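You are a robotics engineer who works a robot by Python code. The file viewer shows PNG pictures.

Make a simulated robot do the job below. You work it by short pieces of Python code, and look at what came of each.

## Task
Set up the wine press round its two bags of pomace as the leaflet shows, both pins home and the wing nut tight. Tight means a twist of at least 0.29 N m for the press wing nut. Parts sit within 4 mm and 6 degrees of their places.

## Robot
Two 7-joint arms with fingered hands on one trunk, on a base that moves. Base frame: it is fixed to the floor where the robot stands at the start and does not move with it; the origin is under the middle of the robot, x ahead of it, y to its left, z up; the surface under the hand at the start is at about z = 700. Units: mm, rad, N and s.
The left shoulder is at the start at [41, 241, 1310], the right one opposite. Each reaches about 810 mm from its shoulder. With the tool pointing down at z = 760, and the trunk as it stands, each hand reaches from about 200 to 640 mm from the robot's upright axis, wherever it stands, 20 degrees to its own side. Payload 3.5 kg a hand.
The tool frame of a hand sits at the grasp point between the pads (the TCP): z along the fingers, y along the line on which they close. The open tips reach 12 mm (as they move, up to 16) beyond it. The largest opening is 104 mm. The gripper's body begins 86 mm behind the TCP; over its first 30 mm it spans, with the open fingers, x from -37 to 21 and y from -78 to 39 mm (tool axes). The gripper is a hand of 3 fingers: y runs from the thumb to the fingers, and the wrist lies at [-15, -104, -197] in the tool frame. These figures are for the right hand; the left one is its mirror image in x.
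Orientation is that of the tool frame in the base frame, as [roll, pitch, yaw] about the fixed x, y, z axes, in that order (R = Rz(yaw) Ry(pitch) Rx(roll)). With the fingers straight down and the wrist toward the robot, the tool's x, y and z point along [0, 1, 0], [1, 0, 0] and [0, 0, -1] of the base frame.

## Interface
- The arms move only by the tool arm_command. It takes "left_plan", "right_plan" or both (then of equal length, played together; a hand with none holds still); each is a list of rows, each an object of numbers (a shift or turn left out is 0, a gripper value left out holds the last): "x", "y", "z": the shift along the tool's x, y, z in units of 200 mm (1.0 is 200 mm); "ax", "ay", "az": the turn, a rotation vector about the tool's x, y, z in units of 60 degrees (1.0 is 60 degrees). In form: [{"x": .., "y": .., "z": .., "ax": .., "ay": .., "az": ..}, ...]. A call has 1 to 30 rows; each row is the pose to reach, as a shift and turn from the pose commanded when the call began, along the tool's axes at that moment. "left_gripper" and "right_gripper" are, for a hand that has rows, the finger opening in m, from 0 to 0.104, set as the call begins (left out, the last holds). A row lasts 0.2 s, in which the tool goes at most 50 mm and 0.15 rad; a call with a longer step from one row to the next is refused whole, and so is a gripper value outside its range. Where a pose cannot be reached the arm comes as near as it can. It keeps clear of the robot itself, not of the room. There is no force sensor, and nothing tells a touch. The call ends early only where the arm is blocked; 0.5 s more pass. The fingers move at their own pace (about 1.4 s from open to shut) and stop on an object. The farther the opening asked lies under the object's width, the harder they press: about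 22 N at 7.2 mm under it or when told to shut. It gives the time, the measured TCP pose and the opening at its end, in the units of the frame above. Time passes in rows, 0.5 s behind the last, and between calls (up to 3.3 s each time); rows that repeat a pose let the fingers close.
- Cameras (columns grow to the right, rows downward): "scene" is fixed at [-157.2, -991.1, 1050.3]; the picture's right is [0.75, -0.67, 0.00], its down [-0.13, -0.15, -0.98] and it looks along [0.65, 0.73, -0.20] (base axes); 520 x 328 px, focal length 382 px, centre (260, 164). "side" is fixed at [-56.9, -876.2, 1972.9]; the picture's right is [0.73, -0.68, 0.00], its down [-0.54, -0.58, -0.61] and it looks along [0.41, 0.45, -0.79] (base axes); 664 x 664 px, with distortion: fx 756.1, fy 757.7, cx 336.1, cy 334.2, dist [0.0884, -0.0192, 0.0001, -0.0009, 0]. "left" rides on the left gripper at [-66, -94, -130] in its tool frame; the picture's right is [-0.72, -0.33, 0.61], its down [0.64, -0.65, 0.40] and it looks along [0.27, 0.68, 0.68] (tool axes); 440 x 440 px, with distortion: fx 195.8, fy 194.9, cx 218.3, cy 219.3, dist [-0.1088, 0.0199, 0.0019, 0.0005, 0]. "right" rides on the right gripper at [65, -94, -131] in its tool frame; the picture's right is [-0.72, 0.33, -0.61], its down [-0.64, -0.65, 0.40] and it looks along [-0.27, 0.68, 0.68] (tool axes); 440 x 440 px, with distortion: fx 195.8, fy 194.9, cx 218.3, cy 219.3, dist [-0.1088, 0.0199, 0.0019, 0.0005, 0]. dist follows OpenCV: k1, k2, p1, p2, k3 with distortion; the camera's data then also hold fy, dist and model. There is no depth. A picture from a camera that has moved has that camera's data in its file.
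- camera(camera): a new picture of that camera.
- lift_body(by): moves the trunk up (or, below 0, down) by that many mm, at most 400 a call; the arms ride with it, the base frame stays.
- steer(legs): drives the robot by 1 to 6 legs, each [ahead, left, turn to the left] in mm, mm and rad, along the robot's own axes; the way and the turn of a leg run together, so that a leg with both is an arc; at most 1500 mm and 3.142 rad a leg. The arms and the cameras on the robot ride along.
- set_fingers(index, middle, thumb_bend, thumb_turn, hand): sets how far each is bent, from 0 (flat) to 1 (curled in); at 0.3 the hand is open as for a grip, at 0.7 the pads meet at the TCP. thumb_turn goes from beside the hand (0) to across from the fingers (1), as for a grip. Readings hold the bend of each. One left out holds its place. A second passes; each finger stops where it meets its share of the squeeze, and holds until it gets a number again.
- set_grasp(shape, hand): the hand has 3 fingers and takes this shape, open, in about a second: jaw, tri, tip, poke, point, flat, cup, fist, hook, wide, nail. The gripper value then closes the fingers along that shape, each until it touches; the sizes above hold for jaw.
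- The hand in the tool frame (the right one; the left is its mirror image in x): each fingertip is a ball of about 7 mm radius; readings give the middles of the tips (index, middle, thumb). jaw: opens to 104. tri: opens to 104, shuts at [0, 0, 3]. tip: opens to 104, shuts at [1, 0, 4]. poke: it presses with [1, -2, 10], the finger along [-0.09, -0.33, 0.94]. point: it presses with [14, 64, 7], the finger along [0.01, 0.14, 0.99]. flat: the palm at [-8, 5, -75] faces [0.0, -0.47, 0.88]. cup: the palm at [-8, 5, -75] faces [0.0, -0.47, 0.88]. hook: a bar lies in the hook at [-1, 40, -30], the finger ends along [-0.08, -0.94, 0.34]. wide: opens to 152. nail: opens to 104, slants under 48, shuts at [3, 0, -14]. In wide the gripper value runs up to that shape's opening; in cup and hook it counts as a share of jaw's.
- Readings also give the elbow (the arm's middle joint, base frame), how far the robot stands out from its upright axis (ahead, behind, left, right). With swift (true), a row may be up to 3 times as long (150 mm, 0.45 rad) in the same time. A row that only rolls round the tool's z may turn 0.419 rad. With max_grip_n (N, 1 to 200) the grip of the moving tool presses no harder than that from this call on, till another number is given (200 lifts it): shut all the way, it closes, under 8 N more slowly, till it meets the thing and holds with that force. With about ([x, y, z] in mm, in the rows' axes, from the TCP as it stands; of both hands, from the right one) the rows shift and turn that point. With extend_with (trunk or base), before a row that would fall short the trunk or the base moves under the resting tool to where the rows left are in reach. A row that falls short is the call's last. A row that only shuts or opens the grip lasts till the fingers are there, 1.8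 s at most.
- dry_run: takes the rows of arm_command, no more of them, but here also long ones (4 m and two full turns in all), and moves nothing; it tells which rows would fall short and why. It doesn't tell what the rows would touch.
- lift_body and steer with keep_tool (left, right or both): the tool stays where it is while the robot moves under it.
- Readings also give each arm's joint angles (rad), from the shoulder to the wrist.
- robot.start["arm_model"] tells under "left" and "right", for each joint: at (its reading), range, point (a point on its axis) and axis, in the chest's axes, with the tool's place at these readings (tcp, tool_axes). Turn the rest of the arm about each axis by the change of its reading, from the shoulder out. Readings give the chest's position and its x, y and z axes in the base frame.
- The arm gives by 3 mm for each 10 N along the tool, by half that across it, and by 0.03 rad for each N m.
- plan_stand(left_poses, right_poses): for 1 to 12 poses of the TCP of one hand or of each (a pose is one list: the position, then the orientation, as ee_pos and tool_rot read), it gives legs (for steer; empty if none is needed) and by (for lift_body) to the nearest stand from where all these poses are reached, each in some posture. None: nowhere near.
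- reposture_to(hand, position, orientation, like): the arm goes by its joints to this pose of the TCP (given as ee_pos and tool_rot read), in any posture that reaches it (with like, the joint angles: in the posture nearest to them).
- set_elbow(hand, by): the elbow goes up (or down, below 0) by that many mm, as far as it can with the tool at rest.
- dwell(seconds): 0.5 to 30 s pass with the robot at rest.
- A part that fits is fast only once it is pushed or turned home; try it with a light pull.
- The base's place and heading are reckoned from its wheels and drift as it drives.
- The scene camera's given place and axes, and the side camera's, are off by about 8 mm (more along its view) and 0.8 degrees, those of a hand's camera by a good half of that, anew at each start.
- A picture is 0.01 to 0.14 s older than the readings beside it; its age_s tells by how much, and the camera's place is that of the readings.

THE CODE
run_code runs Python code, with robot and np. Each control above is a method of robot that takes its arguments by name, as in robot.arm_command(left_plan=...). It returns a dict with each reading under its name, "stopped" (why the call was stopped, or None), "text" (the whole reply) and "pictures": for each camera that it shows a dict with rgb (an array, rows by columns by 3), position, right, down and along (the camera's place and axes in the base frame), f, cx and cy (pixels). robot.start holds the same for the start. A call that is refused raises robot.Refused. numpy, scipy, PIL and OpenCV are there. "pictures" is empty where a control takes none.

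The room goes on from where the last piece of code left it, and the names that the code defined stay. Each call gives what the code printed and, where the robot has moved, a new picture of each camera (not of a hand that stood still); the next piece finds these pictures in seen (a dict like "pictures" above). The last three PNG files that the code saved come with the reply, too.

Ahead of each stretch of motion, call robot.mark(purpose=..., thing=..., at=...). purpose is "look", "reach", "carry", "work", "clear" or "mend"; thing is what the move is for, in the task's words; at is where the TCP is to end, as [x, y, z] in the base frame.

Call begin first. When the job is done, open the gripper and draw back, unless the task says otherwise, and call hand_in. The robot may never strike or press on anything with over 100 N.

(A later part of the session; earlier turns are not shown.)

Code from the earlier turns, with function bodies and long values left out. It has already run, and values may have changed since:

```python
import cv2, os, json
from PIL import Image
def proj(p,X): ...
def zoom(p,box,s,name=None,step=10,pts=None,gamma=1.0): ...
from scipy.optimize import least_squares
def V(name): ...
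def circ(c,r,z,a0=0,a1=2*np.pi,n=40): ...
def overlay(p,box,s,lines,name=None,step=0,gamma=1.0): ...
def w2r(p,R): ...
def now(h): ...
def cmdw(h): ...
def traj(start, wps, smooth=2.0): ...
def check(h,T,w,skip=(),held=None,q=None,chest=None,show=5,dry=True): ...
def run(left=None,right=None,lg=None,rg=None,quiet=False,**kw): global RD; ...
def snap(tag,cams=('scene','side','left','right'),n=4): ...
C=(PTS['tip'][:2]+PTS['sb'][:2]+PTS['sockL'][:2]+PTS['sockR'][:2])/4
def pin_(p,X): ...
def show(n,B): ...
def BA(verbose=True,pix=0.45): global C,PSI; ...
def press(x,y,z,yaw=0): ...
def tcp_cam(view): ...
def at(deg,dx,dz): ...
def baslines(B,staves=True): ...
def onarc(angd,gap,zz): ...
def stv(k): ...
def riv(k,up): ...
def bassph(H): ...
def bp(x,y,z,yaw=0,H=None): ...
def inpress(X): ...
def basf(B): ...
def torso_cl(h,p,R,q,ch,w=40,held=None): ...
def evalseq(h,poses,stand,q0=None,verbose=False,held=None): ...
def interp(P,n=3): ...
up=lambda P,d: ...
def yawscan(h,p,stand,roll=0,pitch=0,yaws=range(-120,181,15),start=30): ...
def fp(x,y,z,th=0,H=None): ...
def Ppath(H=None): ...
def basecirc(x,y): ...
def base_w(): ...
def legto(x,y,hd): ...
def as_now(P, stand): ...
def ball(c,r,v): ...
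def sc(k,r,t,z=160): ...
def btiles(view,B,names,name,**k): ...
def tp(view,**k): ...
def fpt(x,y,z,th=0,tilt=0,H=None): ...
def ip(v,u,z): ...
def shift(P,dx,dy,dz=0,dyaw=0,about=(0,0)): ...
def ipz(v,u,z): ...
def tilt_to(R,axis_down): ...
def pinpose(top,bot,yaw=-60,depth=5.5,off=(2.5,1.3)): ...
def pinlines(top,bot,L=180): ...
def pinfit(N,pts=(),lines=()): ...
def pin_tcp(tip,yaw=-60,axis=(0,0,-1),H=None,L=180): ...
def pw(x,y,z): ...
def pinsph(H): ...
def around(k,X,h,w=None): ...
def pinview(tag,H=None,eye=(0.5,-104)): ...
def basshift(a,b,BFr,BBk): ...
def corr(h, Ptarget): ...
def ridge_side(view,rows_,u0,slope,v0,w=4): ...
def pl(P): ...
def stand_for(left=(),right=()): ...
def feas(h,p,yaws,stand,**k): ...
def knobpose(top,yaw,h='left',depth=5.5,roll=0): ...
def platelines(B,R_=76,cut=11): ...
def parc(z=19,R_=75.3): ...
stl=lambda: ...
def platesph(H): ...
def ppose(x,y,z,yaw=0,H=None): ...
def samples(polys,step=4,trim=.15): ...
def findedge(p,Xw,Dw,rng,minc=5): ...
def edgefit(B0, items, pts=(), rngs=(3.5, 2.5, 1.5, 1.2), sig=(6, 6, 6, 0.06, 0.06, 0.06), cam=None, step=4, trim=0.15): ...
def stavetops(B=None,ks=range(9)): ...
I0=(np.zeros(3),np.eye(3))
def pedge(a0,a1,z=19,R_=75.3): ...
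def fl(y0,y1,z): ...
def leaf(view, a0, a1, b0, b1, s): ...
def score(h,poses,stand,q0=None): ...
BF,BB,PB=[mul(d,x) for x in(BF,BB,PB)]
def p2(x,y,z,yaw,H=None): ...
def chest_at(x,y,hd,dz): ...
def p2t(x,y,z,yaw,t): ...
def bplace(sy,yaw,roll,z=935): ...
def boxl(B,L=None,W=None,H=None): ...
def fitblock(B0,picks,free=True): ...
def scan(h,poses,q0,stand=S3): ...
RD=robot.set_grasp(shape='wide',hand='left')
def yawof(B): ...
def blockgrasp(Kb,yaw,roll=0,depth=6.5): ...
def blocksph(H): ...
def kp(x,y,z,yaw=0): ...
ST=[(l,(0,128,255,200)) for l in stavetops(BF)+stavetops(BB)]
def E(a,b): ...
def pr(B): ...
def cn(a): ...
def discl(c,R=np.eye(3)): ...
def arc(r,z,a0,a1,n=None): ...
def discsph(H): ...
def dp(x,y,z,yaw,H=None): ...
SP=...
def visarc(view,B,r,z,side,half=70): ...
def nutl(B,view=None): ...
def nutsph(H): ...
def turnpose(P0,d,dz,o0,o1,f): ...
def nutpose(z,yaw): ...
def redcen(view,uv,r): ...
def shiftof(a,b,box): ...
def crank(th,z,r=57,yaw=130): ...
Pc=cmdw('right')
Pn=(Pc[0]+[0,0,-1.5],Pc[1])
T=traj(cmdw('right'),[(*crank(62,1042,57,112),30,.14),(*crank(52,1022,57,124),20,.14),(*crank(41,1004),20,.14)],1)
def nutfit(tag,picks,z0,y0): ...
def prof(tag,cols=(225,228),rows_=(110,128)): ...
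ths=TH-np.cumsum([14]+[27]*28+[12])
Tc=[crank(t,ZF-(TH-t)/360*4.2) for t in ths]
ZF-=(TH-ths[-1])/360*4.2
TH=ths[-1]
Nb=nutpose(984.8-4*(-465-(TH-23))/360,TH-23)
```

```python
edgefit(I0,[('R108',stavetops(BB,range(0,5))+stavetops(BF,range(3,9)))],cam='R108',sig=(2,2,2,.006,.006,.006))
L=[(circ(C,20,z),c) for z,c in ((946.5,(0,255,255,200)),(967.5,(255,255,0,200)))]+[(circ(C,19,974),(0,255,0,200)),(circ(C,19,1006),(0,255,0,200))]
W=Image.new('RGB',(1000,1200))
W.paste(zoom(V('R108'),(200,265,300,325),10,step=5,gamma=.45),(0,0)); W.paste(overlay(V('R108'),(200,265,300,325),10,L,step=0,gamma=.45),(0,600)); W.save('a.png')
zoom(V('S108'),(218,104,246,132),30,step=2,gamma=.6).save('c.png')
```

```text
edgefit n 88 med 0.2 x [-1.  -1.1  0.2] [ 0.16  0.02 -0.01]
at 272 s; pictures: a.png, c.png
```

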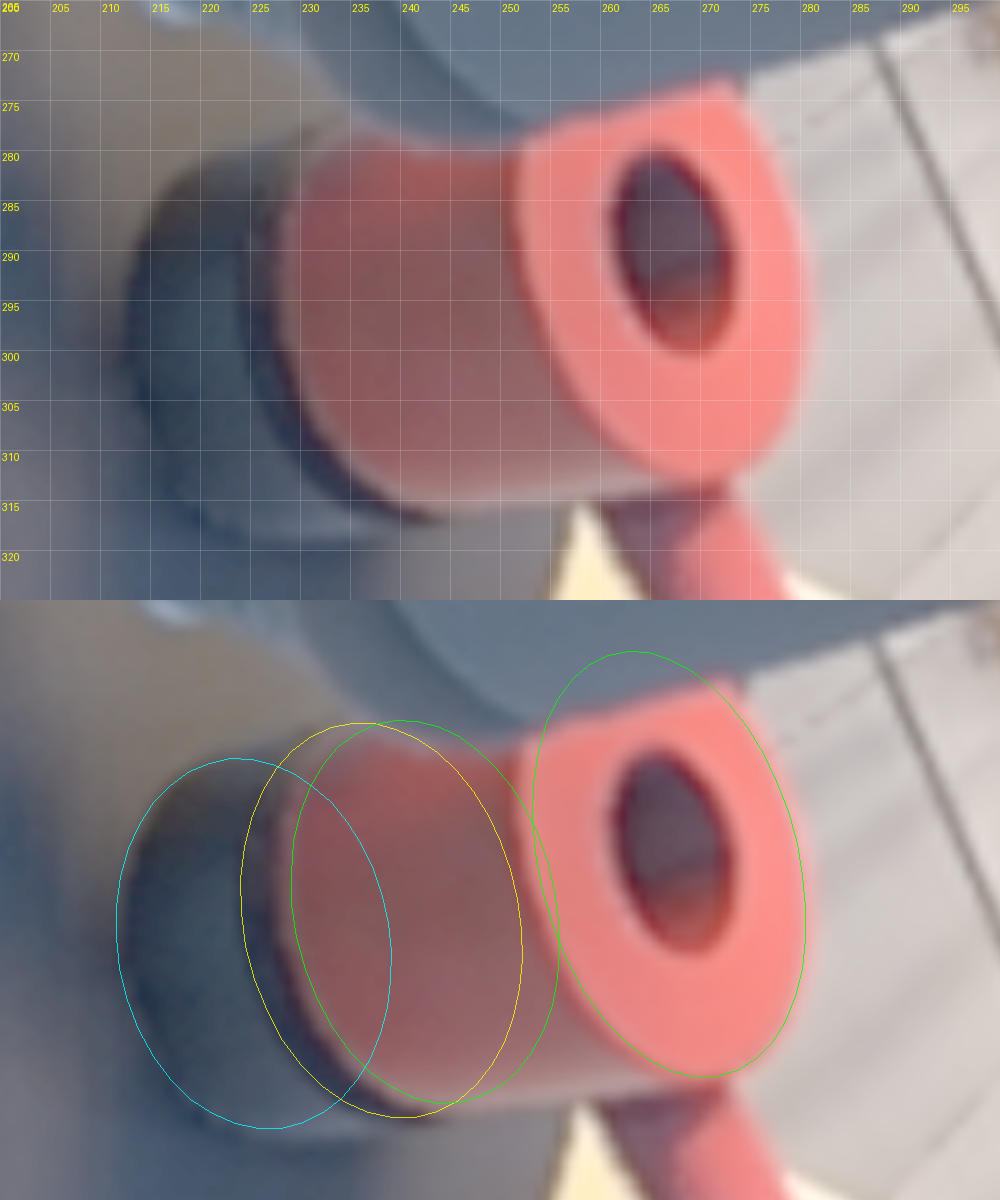

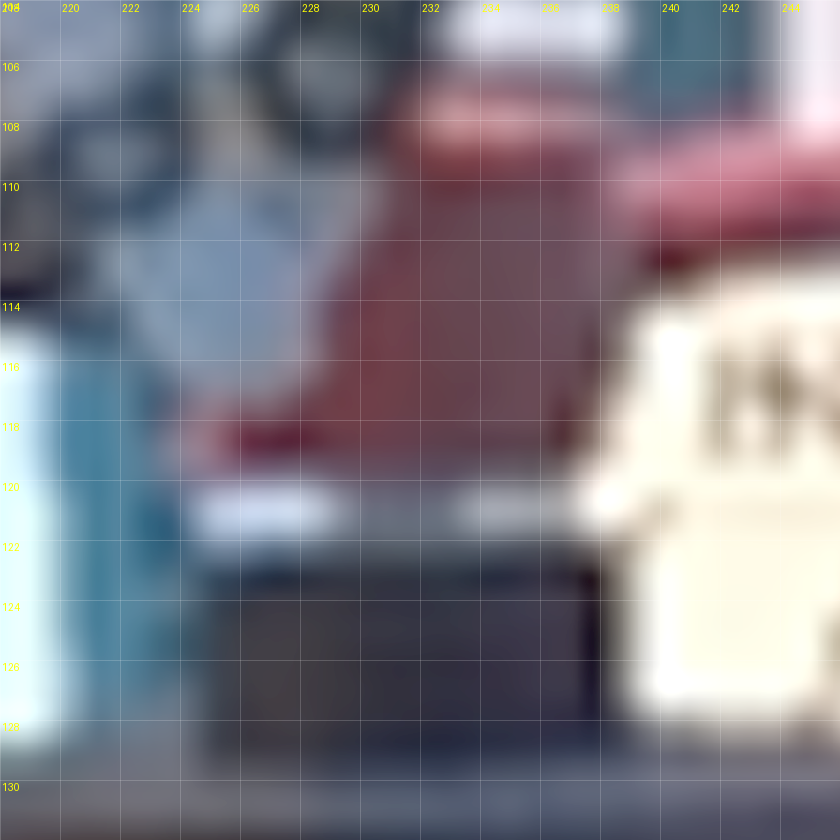

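```python
ths=TH-np.cumsum([14]+[26.5]*14+[17,8])
Tc=[crank(t,ZF-1-(TH-t)/360*5) for t in ths]; ZF-=1+(TH-ths[-1])/360*5; TH=ths[-1]
robot.mark(purpose='work',thing='wing nut',at=[float(v) for v in w2r(*Tc[-1])[0]])
run(right=Tc); print(TH,ZF,RD['right_fingertips'])
snap('109',('scene','side','right'),n=6)
edgefit(I0,[('R109',stavetops(BB,range(0,5))+stavetops(BF,range(3,9)))],cam='R109',sig=(2,2,2,.006,.006,.006))
bx=around('R109',pw(0,0,975),32,50)
W=Image.new('RGB',(1000,1280))
W.paste(zoom(V('R109'),bx,10,step=5,gamma=.45),(0,0)); W.paste(overlay(V('R109'),bx,10,[(circ(C,20,946.5),(0,255,255,200)),(circ(C,20,967.5),(255,255,0,200)),circ(C,20,1000.6)],step=0,gamma=.45),(0,640)); W.save('a.png')
zoom(V('S109'),(218,104,246,132),30,step=2,gamma=.6).save('c.png')
prof('109',(226,236),(116,128));prof('108',(226,236),(116,128))
```

```text
right at [ 428.9 -158.7  984.9] off cmd [ 3.1 -0.7 -1.3] rot deg [-0.11 -0.01 -0.12] grip 0.1 q [ 1.77  0.85 -1.3   2.21  2.05 -1.23 -0.55] elbow [519.0, -498.1, 1120.9]
t 275.3 chest [133.7, -167.5, 1118.8] [63.4, -193.1, 0.365]
-1633.0 982.4877777777778 [[6.3, -3.2, 2.9], [-12.2, 3.1, 3.6], [-2.0, 1.9, -0.2]]
edgefit n 80 med 0.27 x [-0.6 -2.5 -0.3] [ 0.45 -0.01  0.02]
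116 [56. 26. 32.] | 117 [57. 25. 33.] | 118 [57. 25. 33.] | 119 [58. 26. 34.] | 120 [58. 26. 35.] | 121 [57. 29. 39.] | 122 [51. 31. 41.] | 123 [29. 20. 30.] | 124 [22. 20. 31.] | 125 [20. 21. 31.] | 126 [17. 18. 28.] | 127 [16. 17. 27.] | 
116 [68. 48. 59.] | 117 [65. 39. 49.] | 118 [60. 29. 38.] | 119 [52. 26. 38.] | 120 [70. 63. 81.] | 121 [112. 122. 142.] | 122 [62. 73. 90.] | 123 [20. 25. 36.] | 124 [20. 20. 29.] | 125 [22. 21. 29.] | 126 [21. 20. 27.] | 127 [21. 19. 27.] |
at 275 s; pictures: scene, right, side, a.png, c.png
```

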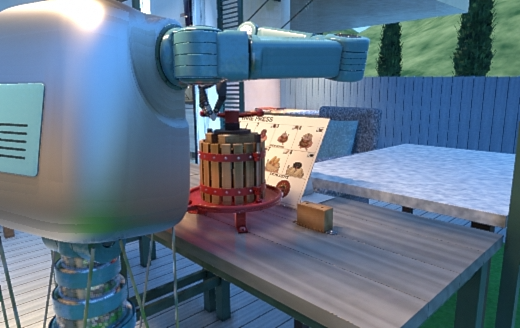

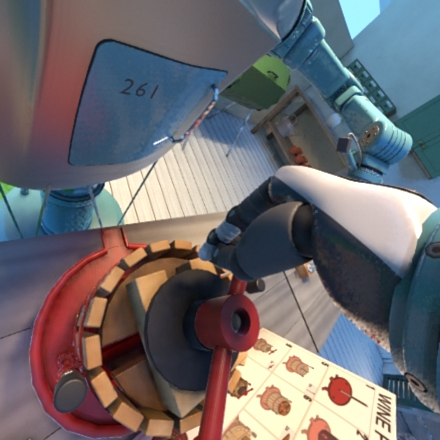

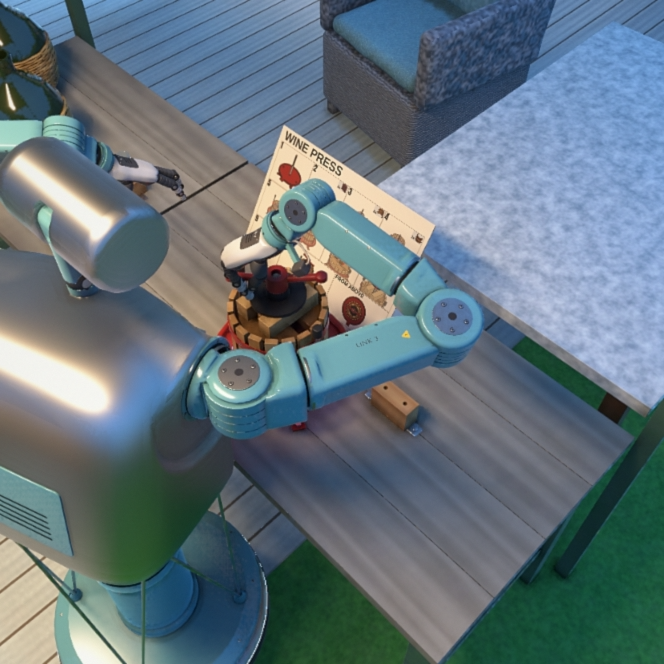

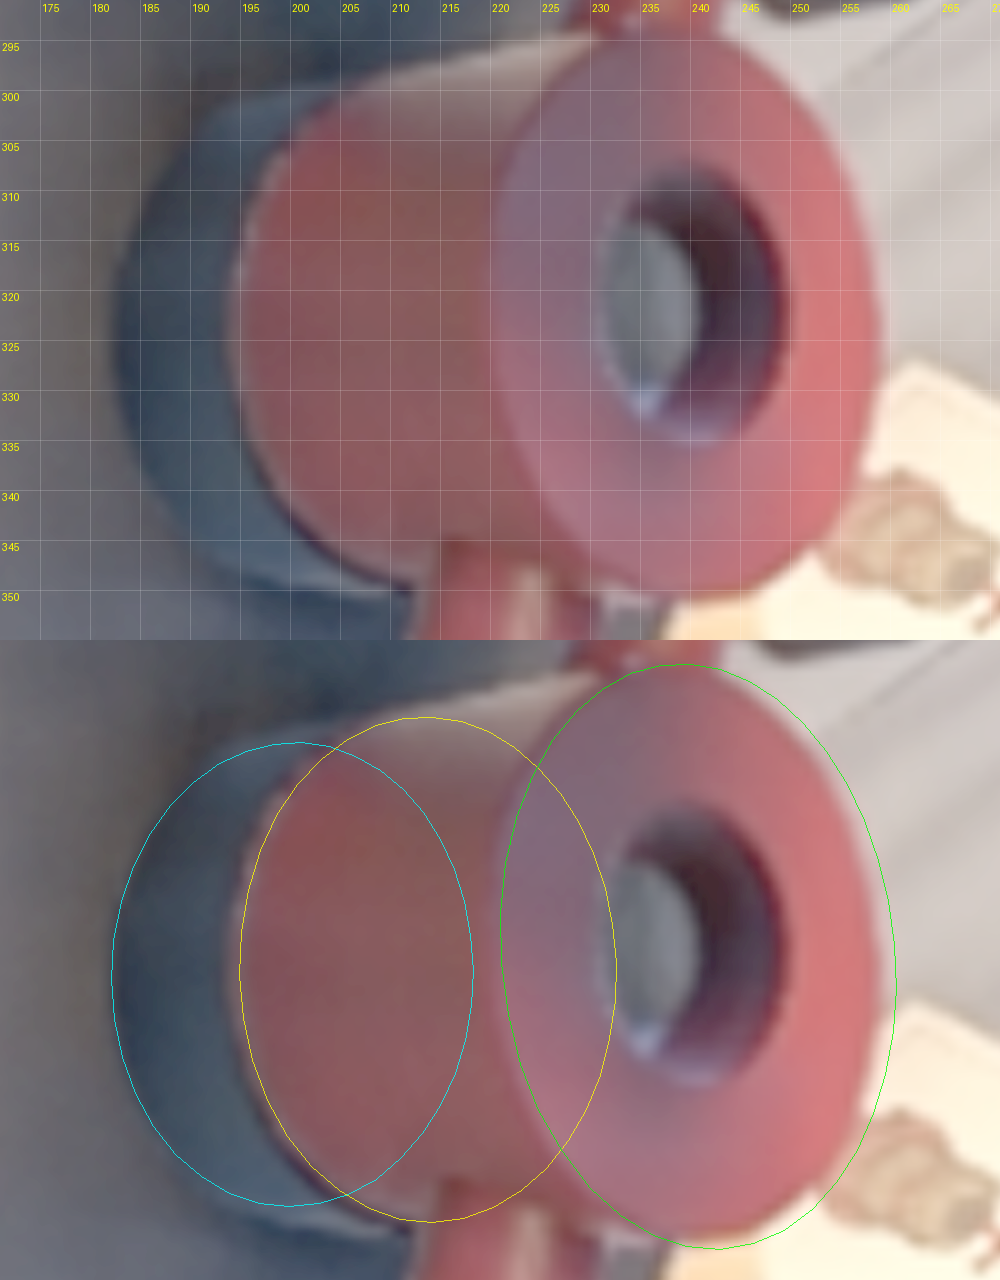

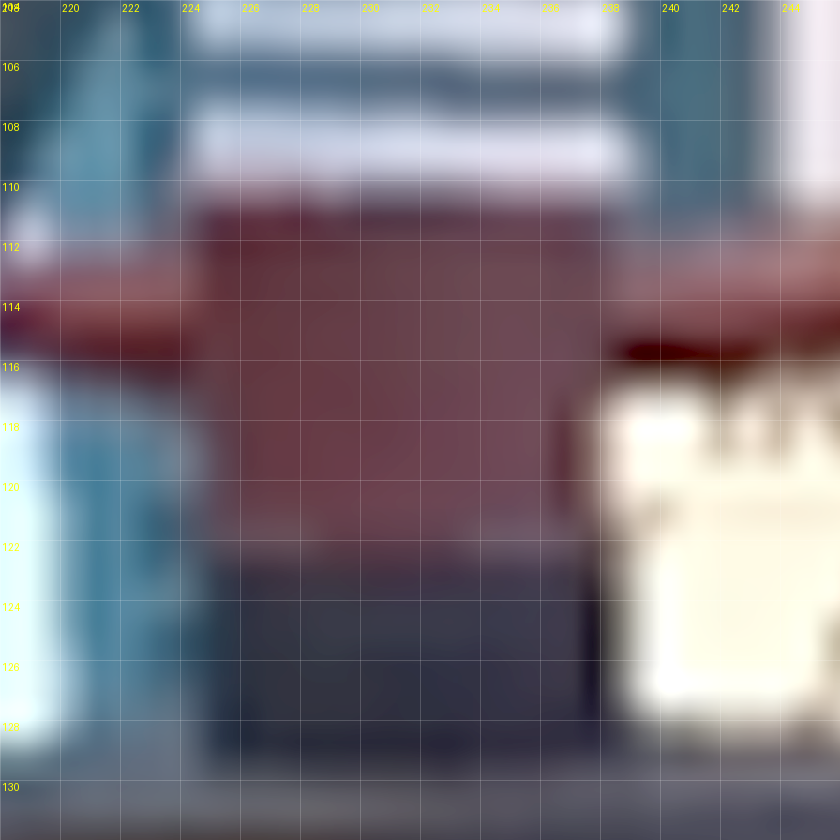

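```python
def nutang(tag,a0,z0=968.5,views=('Sd',),show=None):
    # angle at which the model's wings cover most red in the pictures
    out=[]
    for vw in views:
        p=V(vw+tag); im=p['rgb'].astype(np.float32); red=cv2.GaussianBlur(np.clip((im[...,0]-np.maximum(im[...,1],im[...,2])*1.5)/(im[...,0]+20),0,.3),(0,0),1.2)
        def sc_(a):
            B=nutpose(z0,a); X=np.array([[s*r,0,19+7*(r-20)/59] for s in(-1,1) for r in np.linspace(35,84,25)])@B[1].T+B[0]
            uv=proj(p,X).astype(np.float32); return cv2.remap(red,uv[:,0][None],uv[:,1][None],cv2.INTER_LINEAR).mean()
        aa=a0+np.arange(-30,30,.1); s=np.array([sc_(a) for a in aa]); w=np.clip(s-(s.max()+s.min())/2,0,None); out.append(round(float((aa*w).sum()/w.sum()),2))
    return out
A0=nutang('109',TH-32,views=('Sd','R')); print('109',TH,A0)
HIST=[(TH,A0[0],(now('right')[0]-cmdw('right')[0]))]
def step(d,tag,rate=8,r=57):
    global TH,ZF
    n=int(np.ceil(d/rate)); ths=TH-np.linspace(0,d,n+1)[1:]
    Tc=[crank(t,ZF-(TH-t)/360*5,r) for t in ths]; ZF-=d/360*5; TH=ths[-1]
    robot.mark(purpose='work',thing='wing nut',at=[float(v) for v in w2r(*Tc[-1])[0]])
    run(right=Tc); snap(tag,('scene','side','right'))
    A=nutang(tag,HIST[-1][1]-d*.7,views=('Sd','R')); off=now('right')[0]-cmdw('right')[0]
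    t=np.radians(TH-32-90); tang=np.array([np.cos(t),np.sin(t),0])
    print('TH',TH,'nut',A,'lead',round(TH-A[0],1),'turned',round(HIST[-1][1]-A[0],1),'of',d,'lag along push',round(-(off-[2.3,-1.1,0])@tang,1),RD['right_fingertips'])
    HIST.append((TH,A[0],off)); Nb=nutpose(968,A[0])
    overlay(V('Sd'+tag),around('Sd'+tag,Nb[0]+[0,0,10],52,58),8,nutl(Nb,'Sd'+tag),'b.png',step=10,gamma=.7)
    zoom(V('S'+tag),(196,100,266,146),14,step=5,gamma=.6).save('c.png')
step(32,'110')
```

```text
109 -1633.0 [-1666.11, -1666.32]
right at [ 444.  -132.2  985. ] off cmd [ 3.  -1.8 -0.7] rot deg [-0.08  0.15  0.06] grip 0.1 q [ 1.77  0.76 -1.33  2.09  2.03 -1.23 -0.57] elbow [529.4, -472.4, 1122.2]
t 276.6 chest [133.7, -168.3, 1121.2] [63.4, -193.1, 0.365]
TH -1665.0 nut [-1689.51, -1688.57] lead 24.5 turned 23.4 of 32 lag along push -0.6 [[6.3, -3.2, 2.9], [-12.2, 3.1, 3.6], [-2.0, 1.9, -0.2]]
at 277 s; pictures: scene, right, side, b.png, c.png
```

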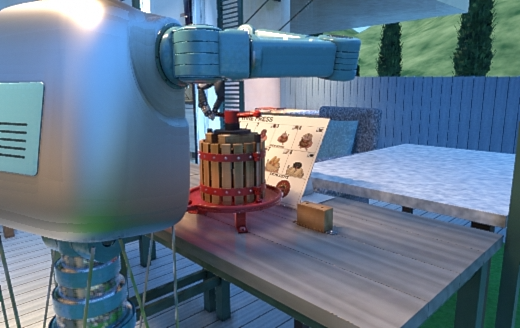

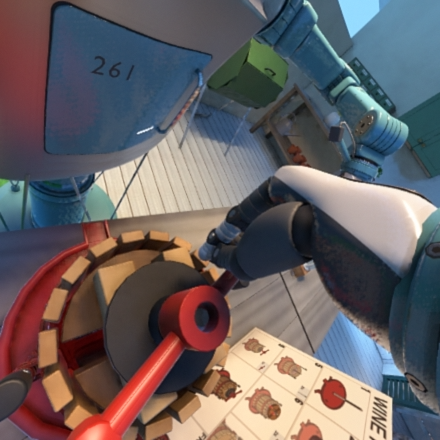

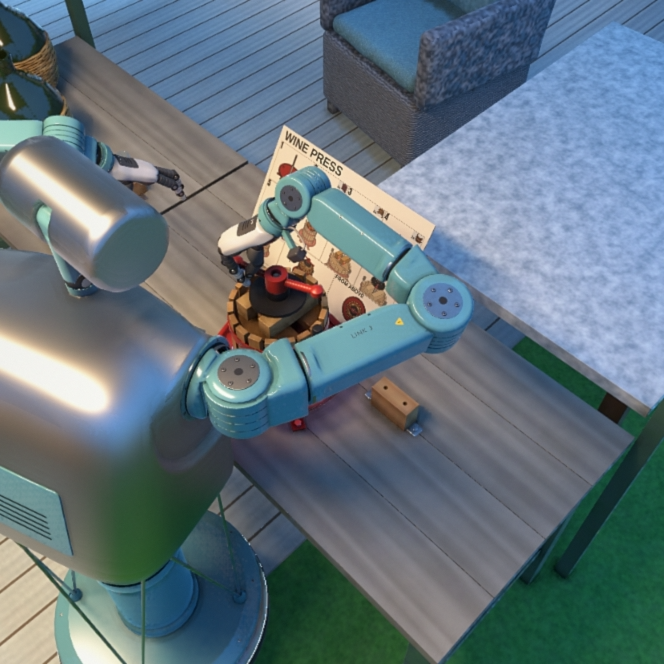

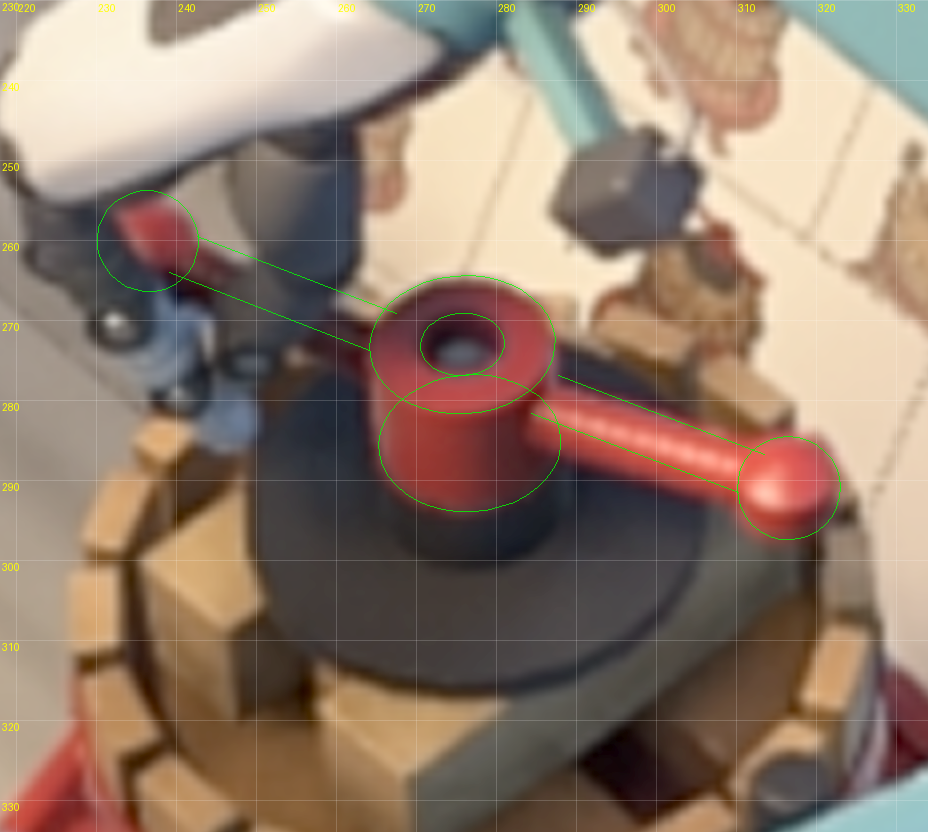

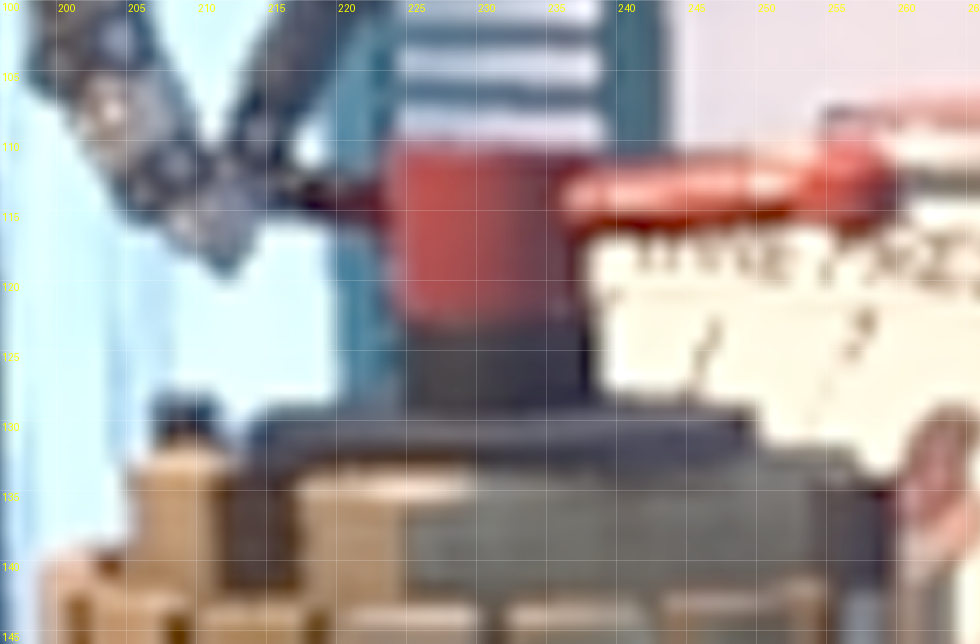

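```python
step(22,'111')
```

```text
right at [ 460.5 -119.3  985.3] off cmd [ 1.5 -1.  -0.1] rot deg [-0.08  0.15  0.06] grip 0.1 q [ 1.76  0.71 -1.33  2.    2.03 -1.25 -0.62] elbow [531.5, -460.4, 1120.9]
t 277.5 chest [133.7, -168.2, 1121.2] [63.4, -193.1, 0.365]
TH -1687.0 nut [-1705.65, -1704.33] lead 18.7 turned 16.1 of 22 lag along push 0.9 [[6.3, -3.2, 2.9], [-12.2, 3.1, 3.6], [-2.0, 1.9, -0.2]]
at 278 s; pictures: scene, right, side, b.png, c.png
```

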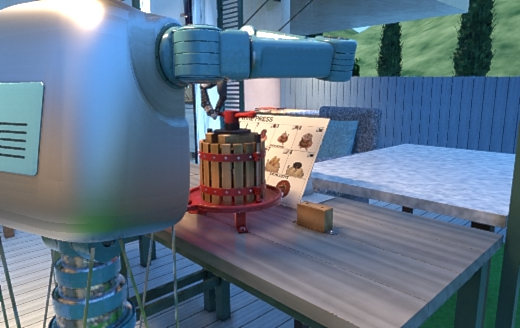

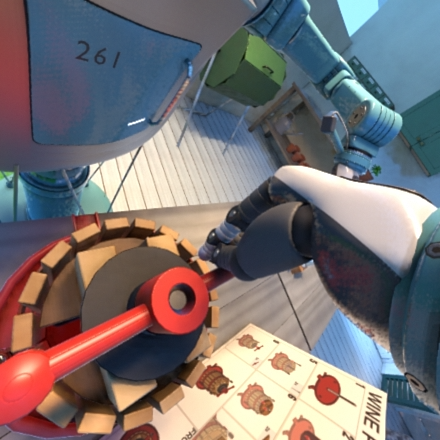

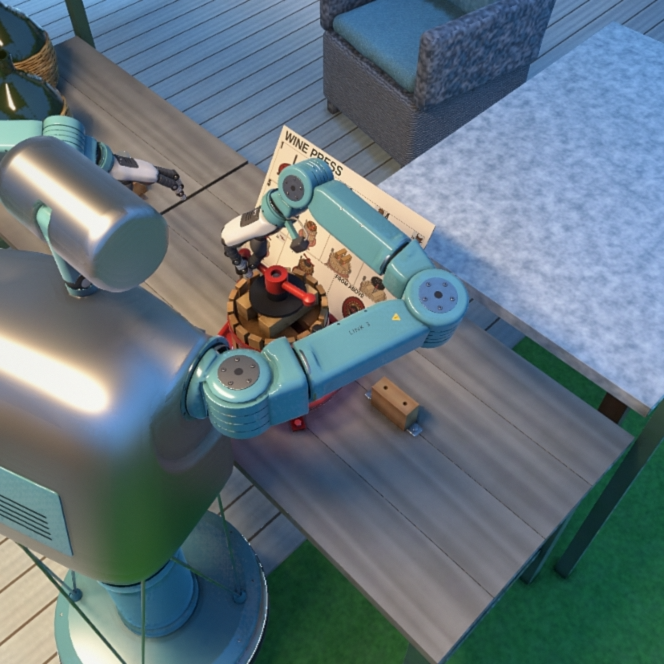

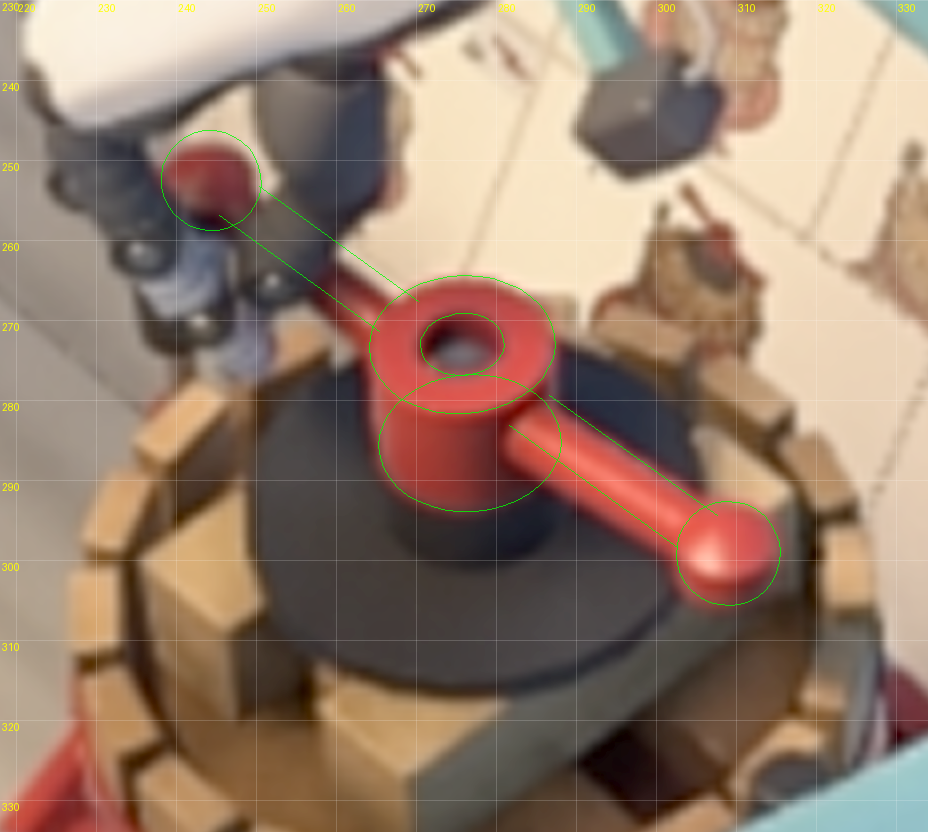

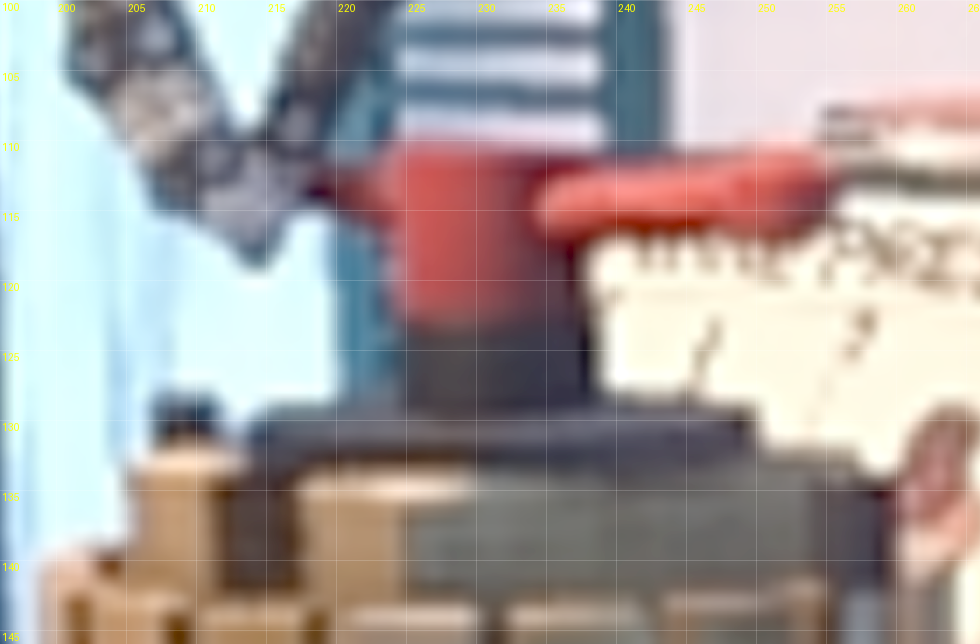

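```python
step(10,'112',rate=5)
```

```text
right at [ 469.5 -116.2  985.6] off cmd [ 1.  -0.9  0.3] rot deg [-0.01  0.07  0.06] grip 0.1 q [ 1.76  0.7  -1.33  1.97  2.03 -1.26 -0.64] elbow [532.0, -458.5, 1117.6]
t 278.4 chest [133.5, -168.3, 1121.2] [63.3, -193.1, 0.365]
TH -1697.0 nut [-1714.59, -1713.5] lead 17.6 turned 8.9 of 10 lag along push 1.3 [[5.4, -1.8, 3.6], [-12.2, 3.1, 3.6], [-2.6, 1.3, 0.5]]
at 279 s; pictures: scene, right, side, b.png, c.png
```

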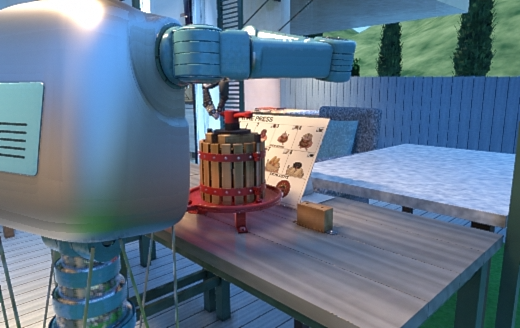

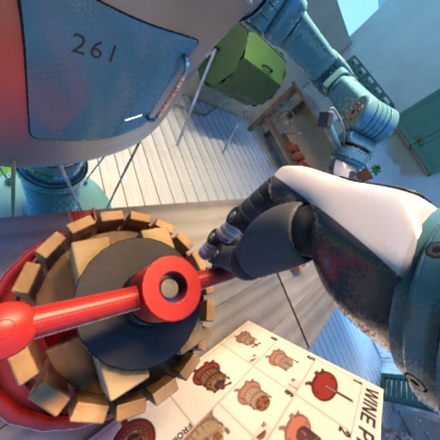

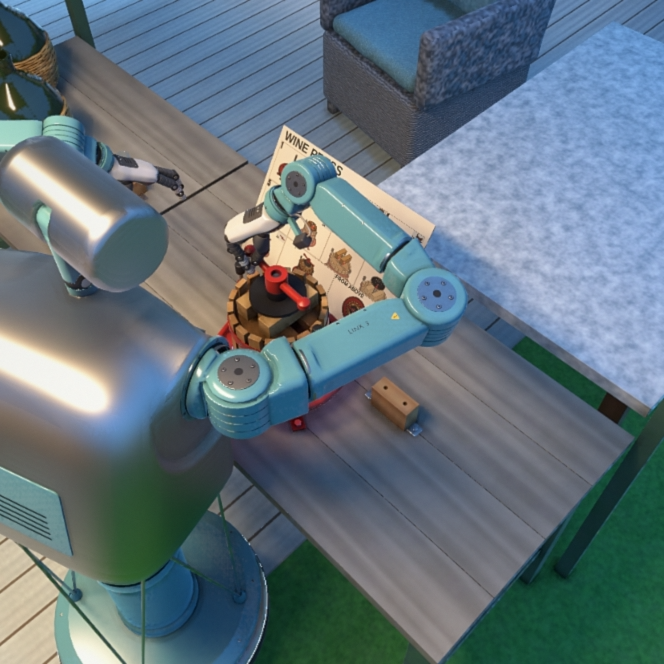

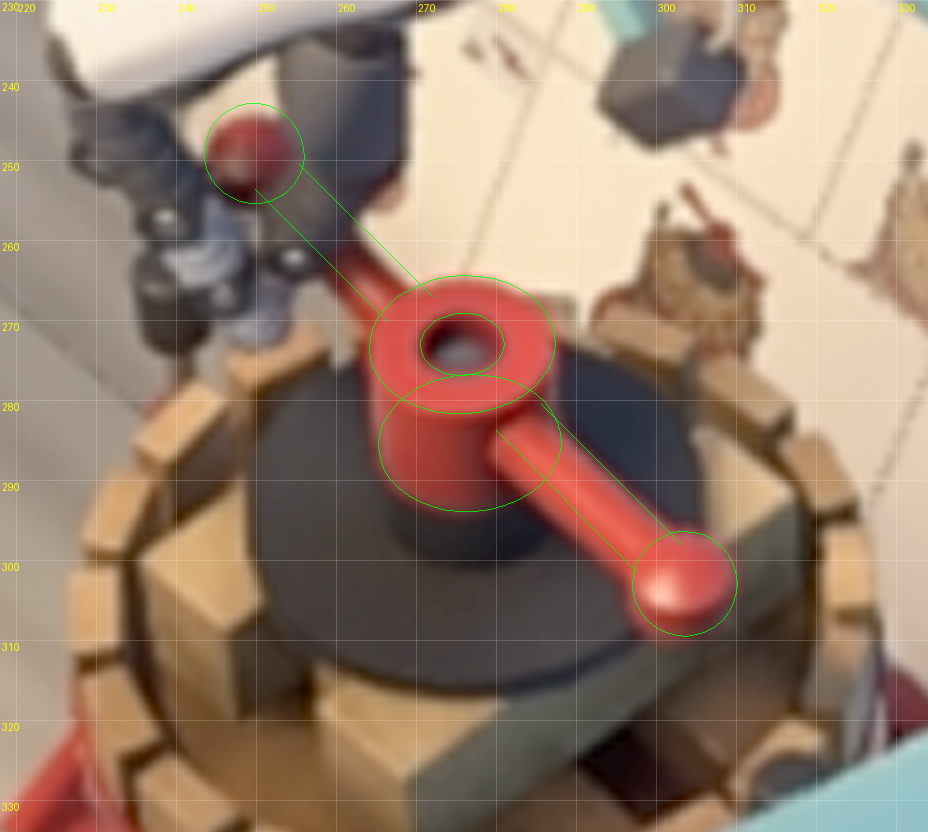

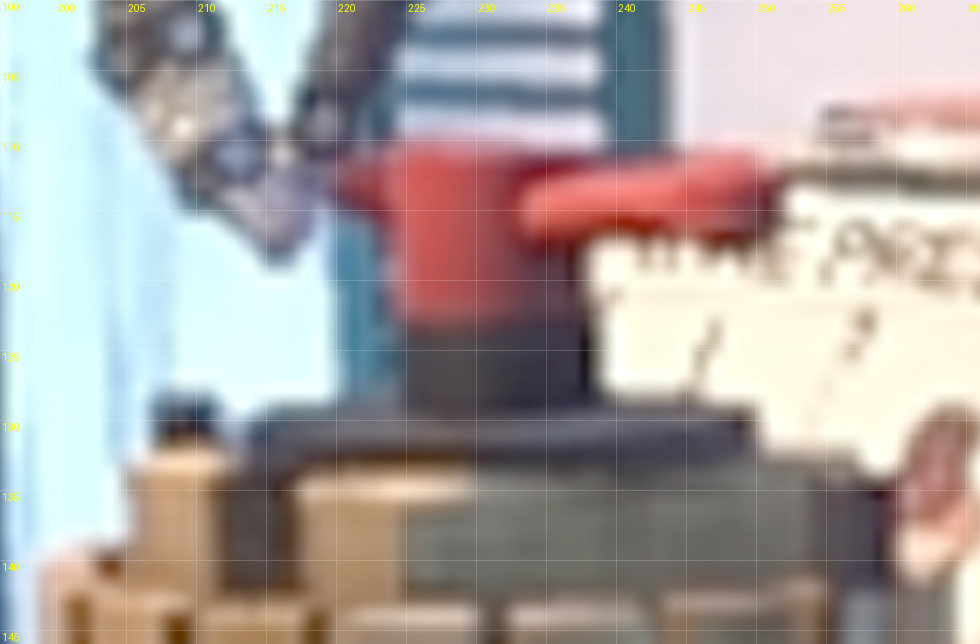

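```python
step(20,'113',rate=7)
```

```text
right at [ 488.1 -117.6  985.3] off cmd [-0.2 -3.4  0.3] rot deg [-0.08  0.15  0.06] grip 0.1 q [ 1.75  0.69 -1.32  1.89  2.04 -1.3  -0.7 ] elbow [528.5, -454.8, 1117.3]
t 279.5 chest [132.1, -167.3, 1122.2] [63.3, -193.1, 0.365]
TH -1717.0 nut [-1731.3, -1730.33] lead 14.3 turned 16.7 of 20 lag along push 0.5 [[6.0, -2.4, 2.0], [-12.2, 3.1, 3.6], [-3.5, 2.6, -0.9]]
at 280 s; pictures: scene, right, side, b.png, c.png
```

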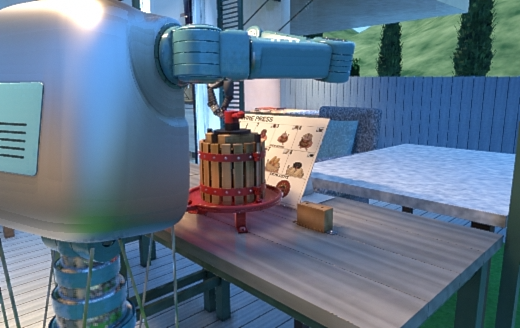

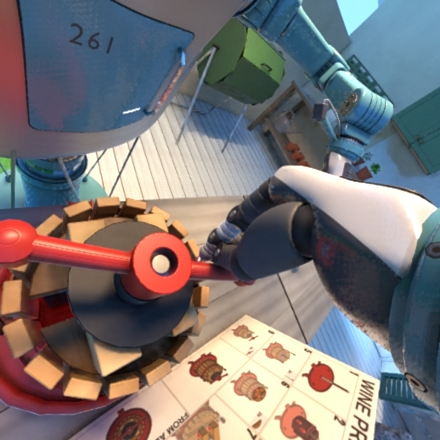

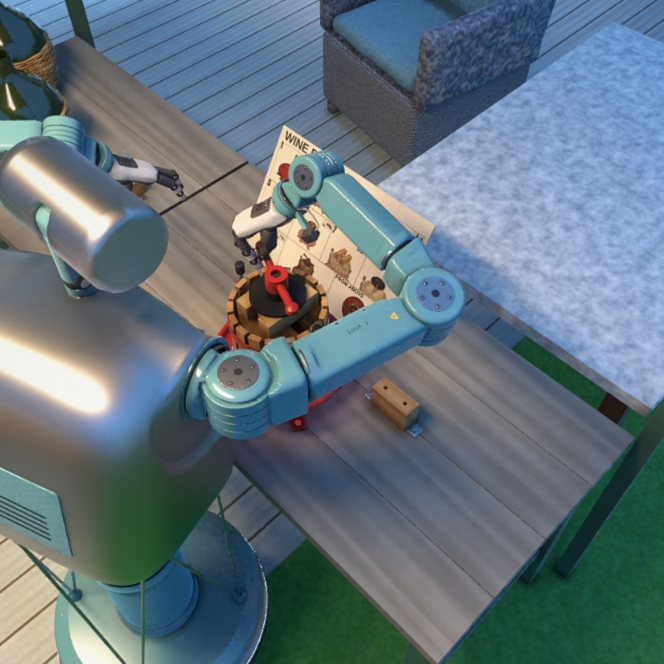

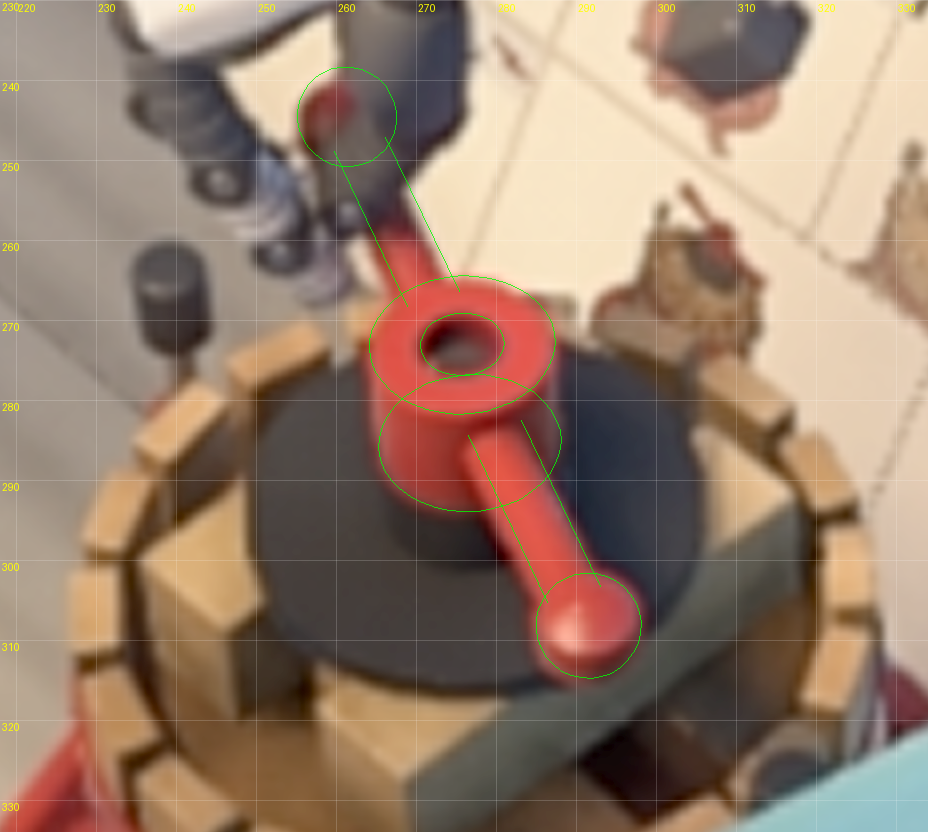

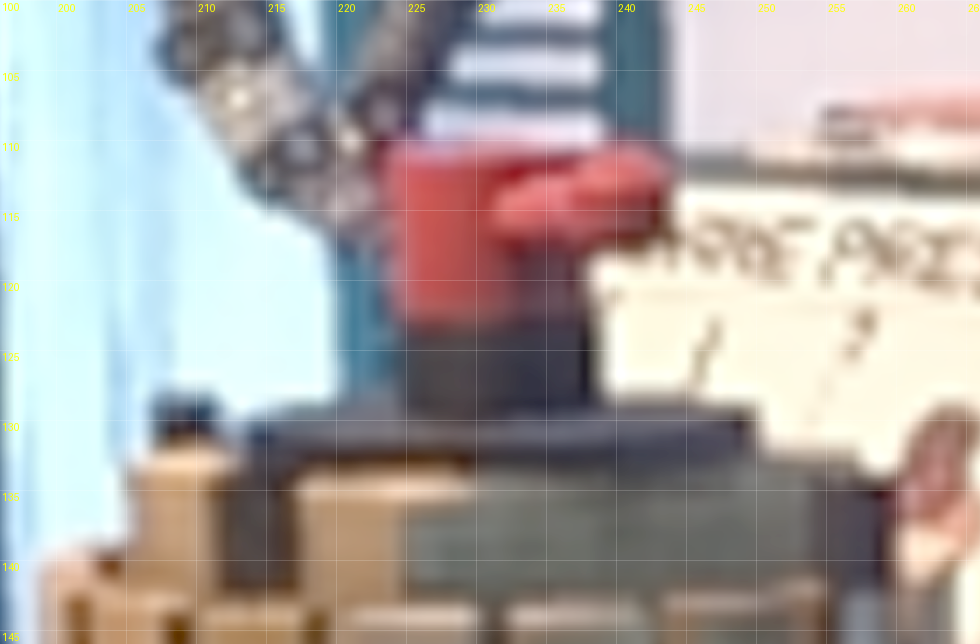

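```python
def sh(a,b,box):
    A=V(a)['rgb'].astype(np.float32).mean(2)[box[1]:box[3],box[0]:box[2]]; B_=V(b)['rgb'].astype(np.float32).mean(2)[box[1]:box[3],box[0]:box[2]]
    M=np.eye(2,3,dtype=np.float32)
    try: cv2.findTransformECC(A,B_,M,cv2.MOTION_TRANSLATION,(3,100,1e-6),None,1)
    except Exception as e: return None
    return M[:,2].round(2)
for k in ('108','109','110','111','112','113'):
    print(k,'S disc R',sh('S106','S'+k,(240,124,256,134)),'blkA',sh('S106','S'+k,(214,131,232,140)),'basket',sh('S106','S'+k,(200,150,262,200)),'| Sd blkA',sh('Sd106','Sd'+k,(255,316,280,334)),'basket',sh('Sd106','Sd'+k,(226,320,256,345)))
zoom(V('R113'),(120,215,280,315),6,step=10,gamma=.6).save('a.png')
zoom(V('S113'),(205,100,250,135),22,step=5,gamma=.6).save('c.png')
```

```text
108 S disc R [ 0.   -0.05] blkA [-0.11  0.14] basket [-0.    0.01] | Sd blkA [-0.52  0.84] basket [0.01 0.03]
109 S disc R [-0.03  0.01] blkA [-0.05 -0.03] basket [0.   0.02] | Sd blkA [-0.04  0.03] basket [0.03 0.03]
110 S disc R [-0.   -0.04] blkA [-0.04 -0.03] basket [-0.    0.02] | Sd blkA [-0.03  0.03] basket [0.03 0.01]
111 S disc R [-0.   -0.02] blkA [-0.01 -0.05] basket [-0.    0.02] | Sd blkA [ 0.05 -0.01] basket [-0. -0.]
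112 S disc R [-0.02  0.06] blkA [-0.2  -0.02] basket [-0.01  0.01] | Sd blkA [-0.12 -0.02] basket [ 0.   -0.02]
113 S disc R [-0.03  0.14] blkA [-0.24  0.09] basket [-0.01  0.01] | Sd blkA [-0.24  0.01] basket [0.01 0.03]
at 280 s; pictures: a.png, c.png
```

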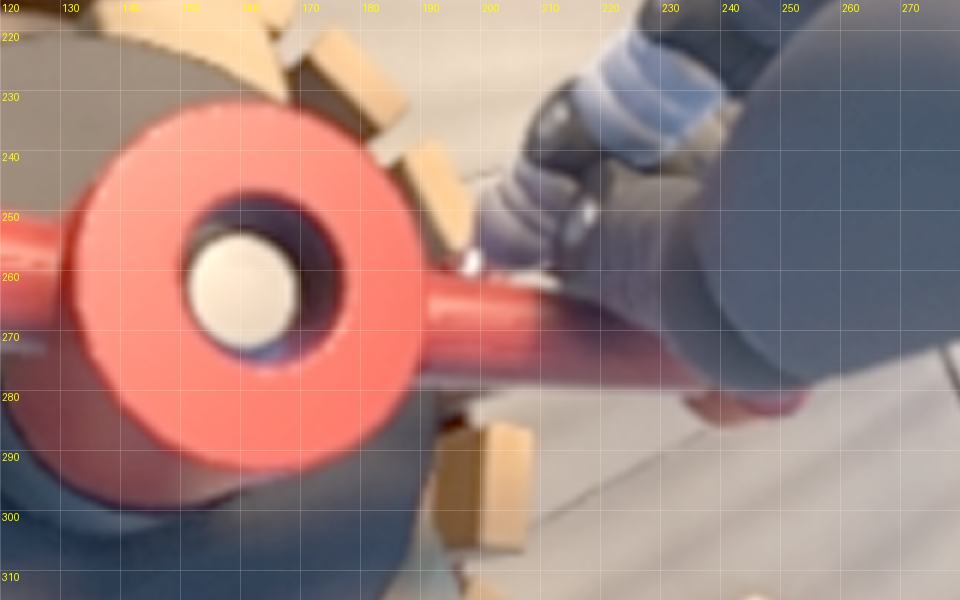

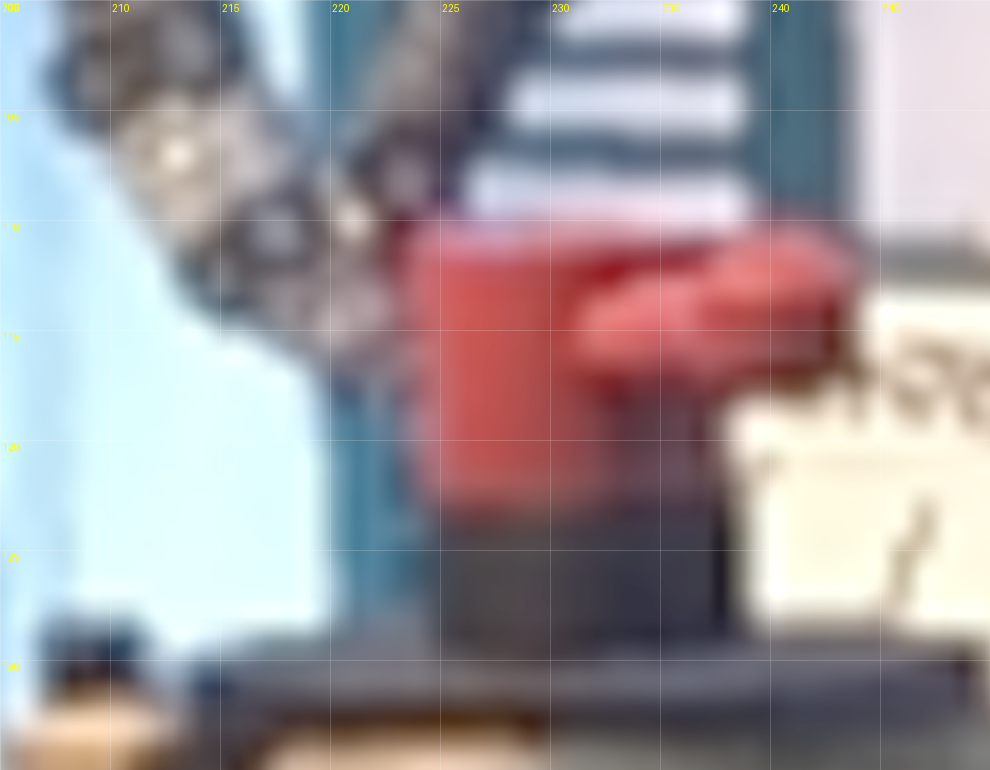

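```python
YAW=130
def step2(d,dyaw,dz,tag,n,r=57):
    global TH,ZF,YAW
    f=np.linspace(0,1,n+1)[1:]
    Tc=[crank(TH-d*k,ZF-dz*k,r,YAW-dyaw*k) for k in f]; TH-=d; ZF-=dz; YAW-=dyaw
    robot.mark(purpose='work',thing='wing nut',at=[float(v) for v in w2r(*Tc[-1])[0]])
    run(right=Tc); snap(tag,('scene','side','right'))
    A=nutang(tag,HIST[-1][1]-d*.7,z0=967,views=('Sd','R')); off=now('right')[0]-cmdw('right')[0]
    t=np.radians(A[0]-90); tang=np.array([np.cos(t),np.sin(t),0])
    print('TH',TH,'nut',A,'lead',round(TH-A[0],1),'turned',round(HIST[-1][1]-A[0],1),'of',d,'lag along push',round(-(off-[2.3,-1.1,0])@tang,1),RD['right_fingertips'])
    HIST.append((TH,A[0],off)); Nb=nutpose(967,A[0]); k=tag
    print(k,'S disc R',sh('S106','S'+k,(240,124,256,134)),'blkA',sh('S106','S'+k,(214,131,232,140)),'basket',sh('S106','S'+k,(200,150,262,200)),'| Sd blkA',sh('Sd106','Sd'+k,(255,316,280,334)),'basket',sh('Sd106','Sd'+k,(226,320,256,345)))
    overlay(V('Sd'+tag),around('Sd'+tag,Nb[0]+[0,0,10],52,58),8,nutl(Nb,'Sd'+tag),'b.png',step=10,gamma=.7)
    zoom(V('R'+tag),(120,190,320,340),5,step=10,gamma=.6).save('a.png')
    zoom(V('S'+tag),(196,100,266,146),14,step=5,gamma=.6).save('c.png')
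check('right',[crank(TH-4*k,ZF-5*k,57,130-52*k) for k in (.5,1)]+[crank(TH-34,ZF-5,57,48)],0,dry=False,show=3)
step2(4,52,5,'114',7)
```

```text
right 3 rows; ik err 0.0 margin 0.18 q [ 1.93  0.79 -1.5   2.33  1.19 -1.33  1.14] [('fingers-spindle', 22, 2), ('fingers-blkB', 28, 2), ('fingers-pinL', 40, 1)]
right at [ 490.8 -111.5  981.4] off cmd [0.7 2.3 1.4] rot deg [0.21 0.01 0.48] grip 0.1 q [ 1.89  0.82 -1.47  2.26  1.45 -1.08  0.51] elbow [521.4, -491.1, 1147.5]
t 281.3 chest [131.8, -167.0, 1122.2] [63.3, -193.1, 0.365]
TH -1721.0 nut [-1740.61, -1740.75] lead 19.6 turned 9.3 of 4 lag along push 3.1 [[5.8, -2.5, 2.3], [-12.2, 4.3, 3.4], [-3.5, 2.6, -0.9]]
114 S disc R [-0.09  0.1 ] blkA [-0.21  0.13] basket [-0.    0.01] | Sd blkA [-0.35  0.02] basket [-0.02  0.  ]
at 281 s; pictures: scene, right, side, b.png, a.png, c.png
```

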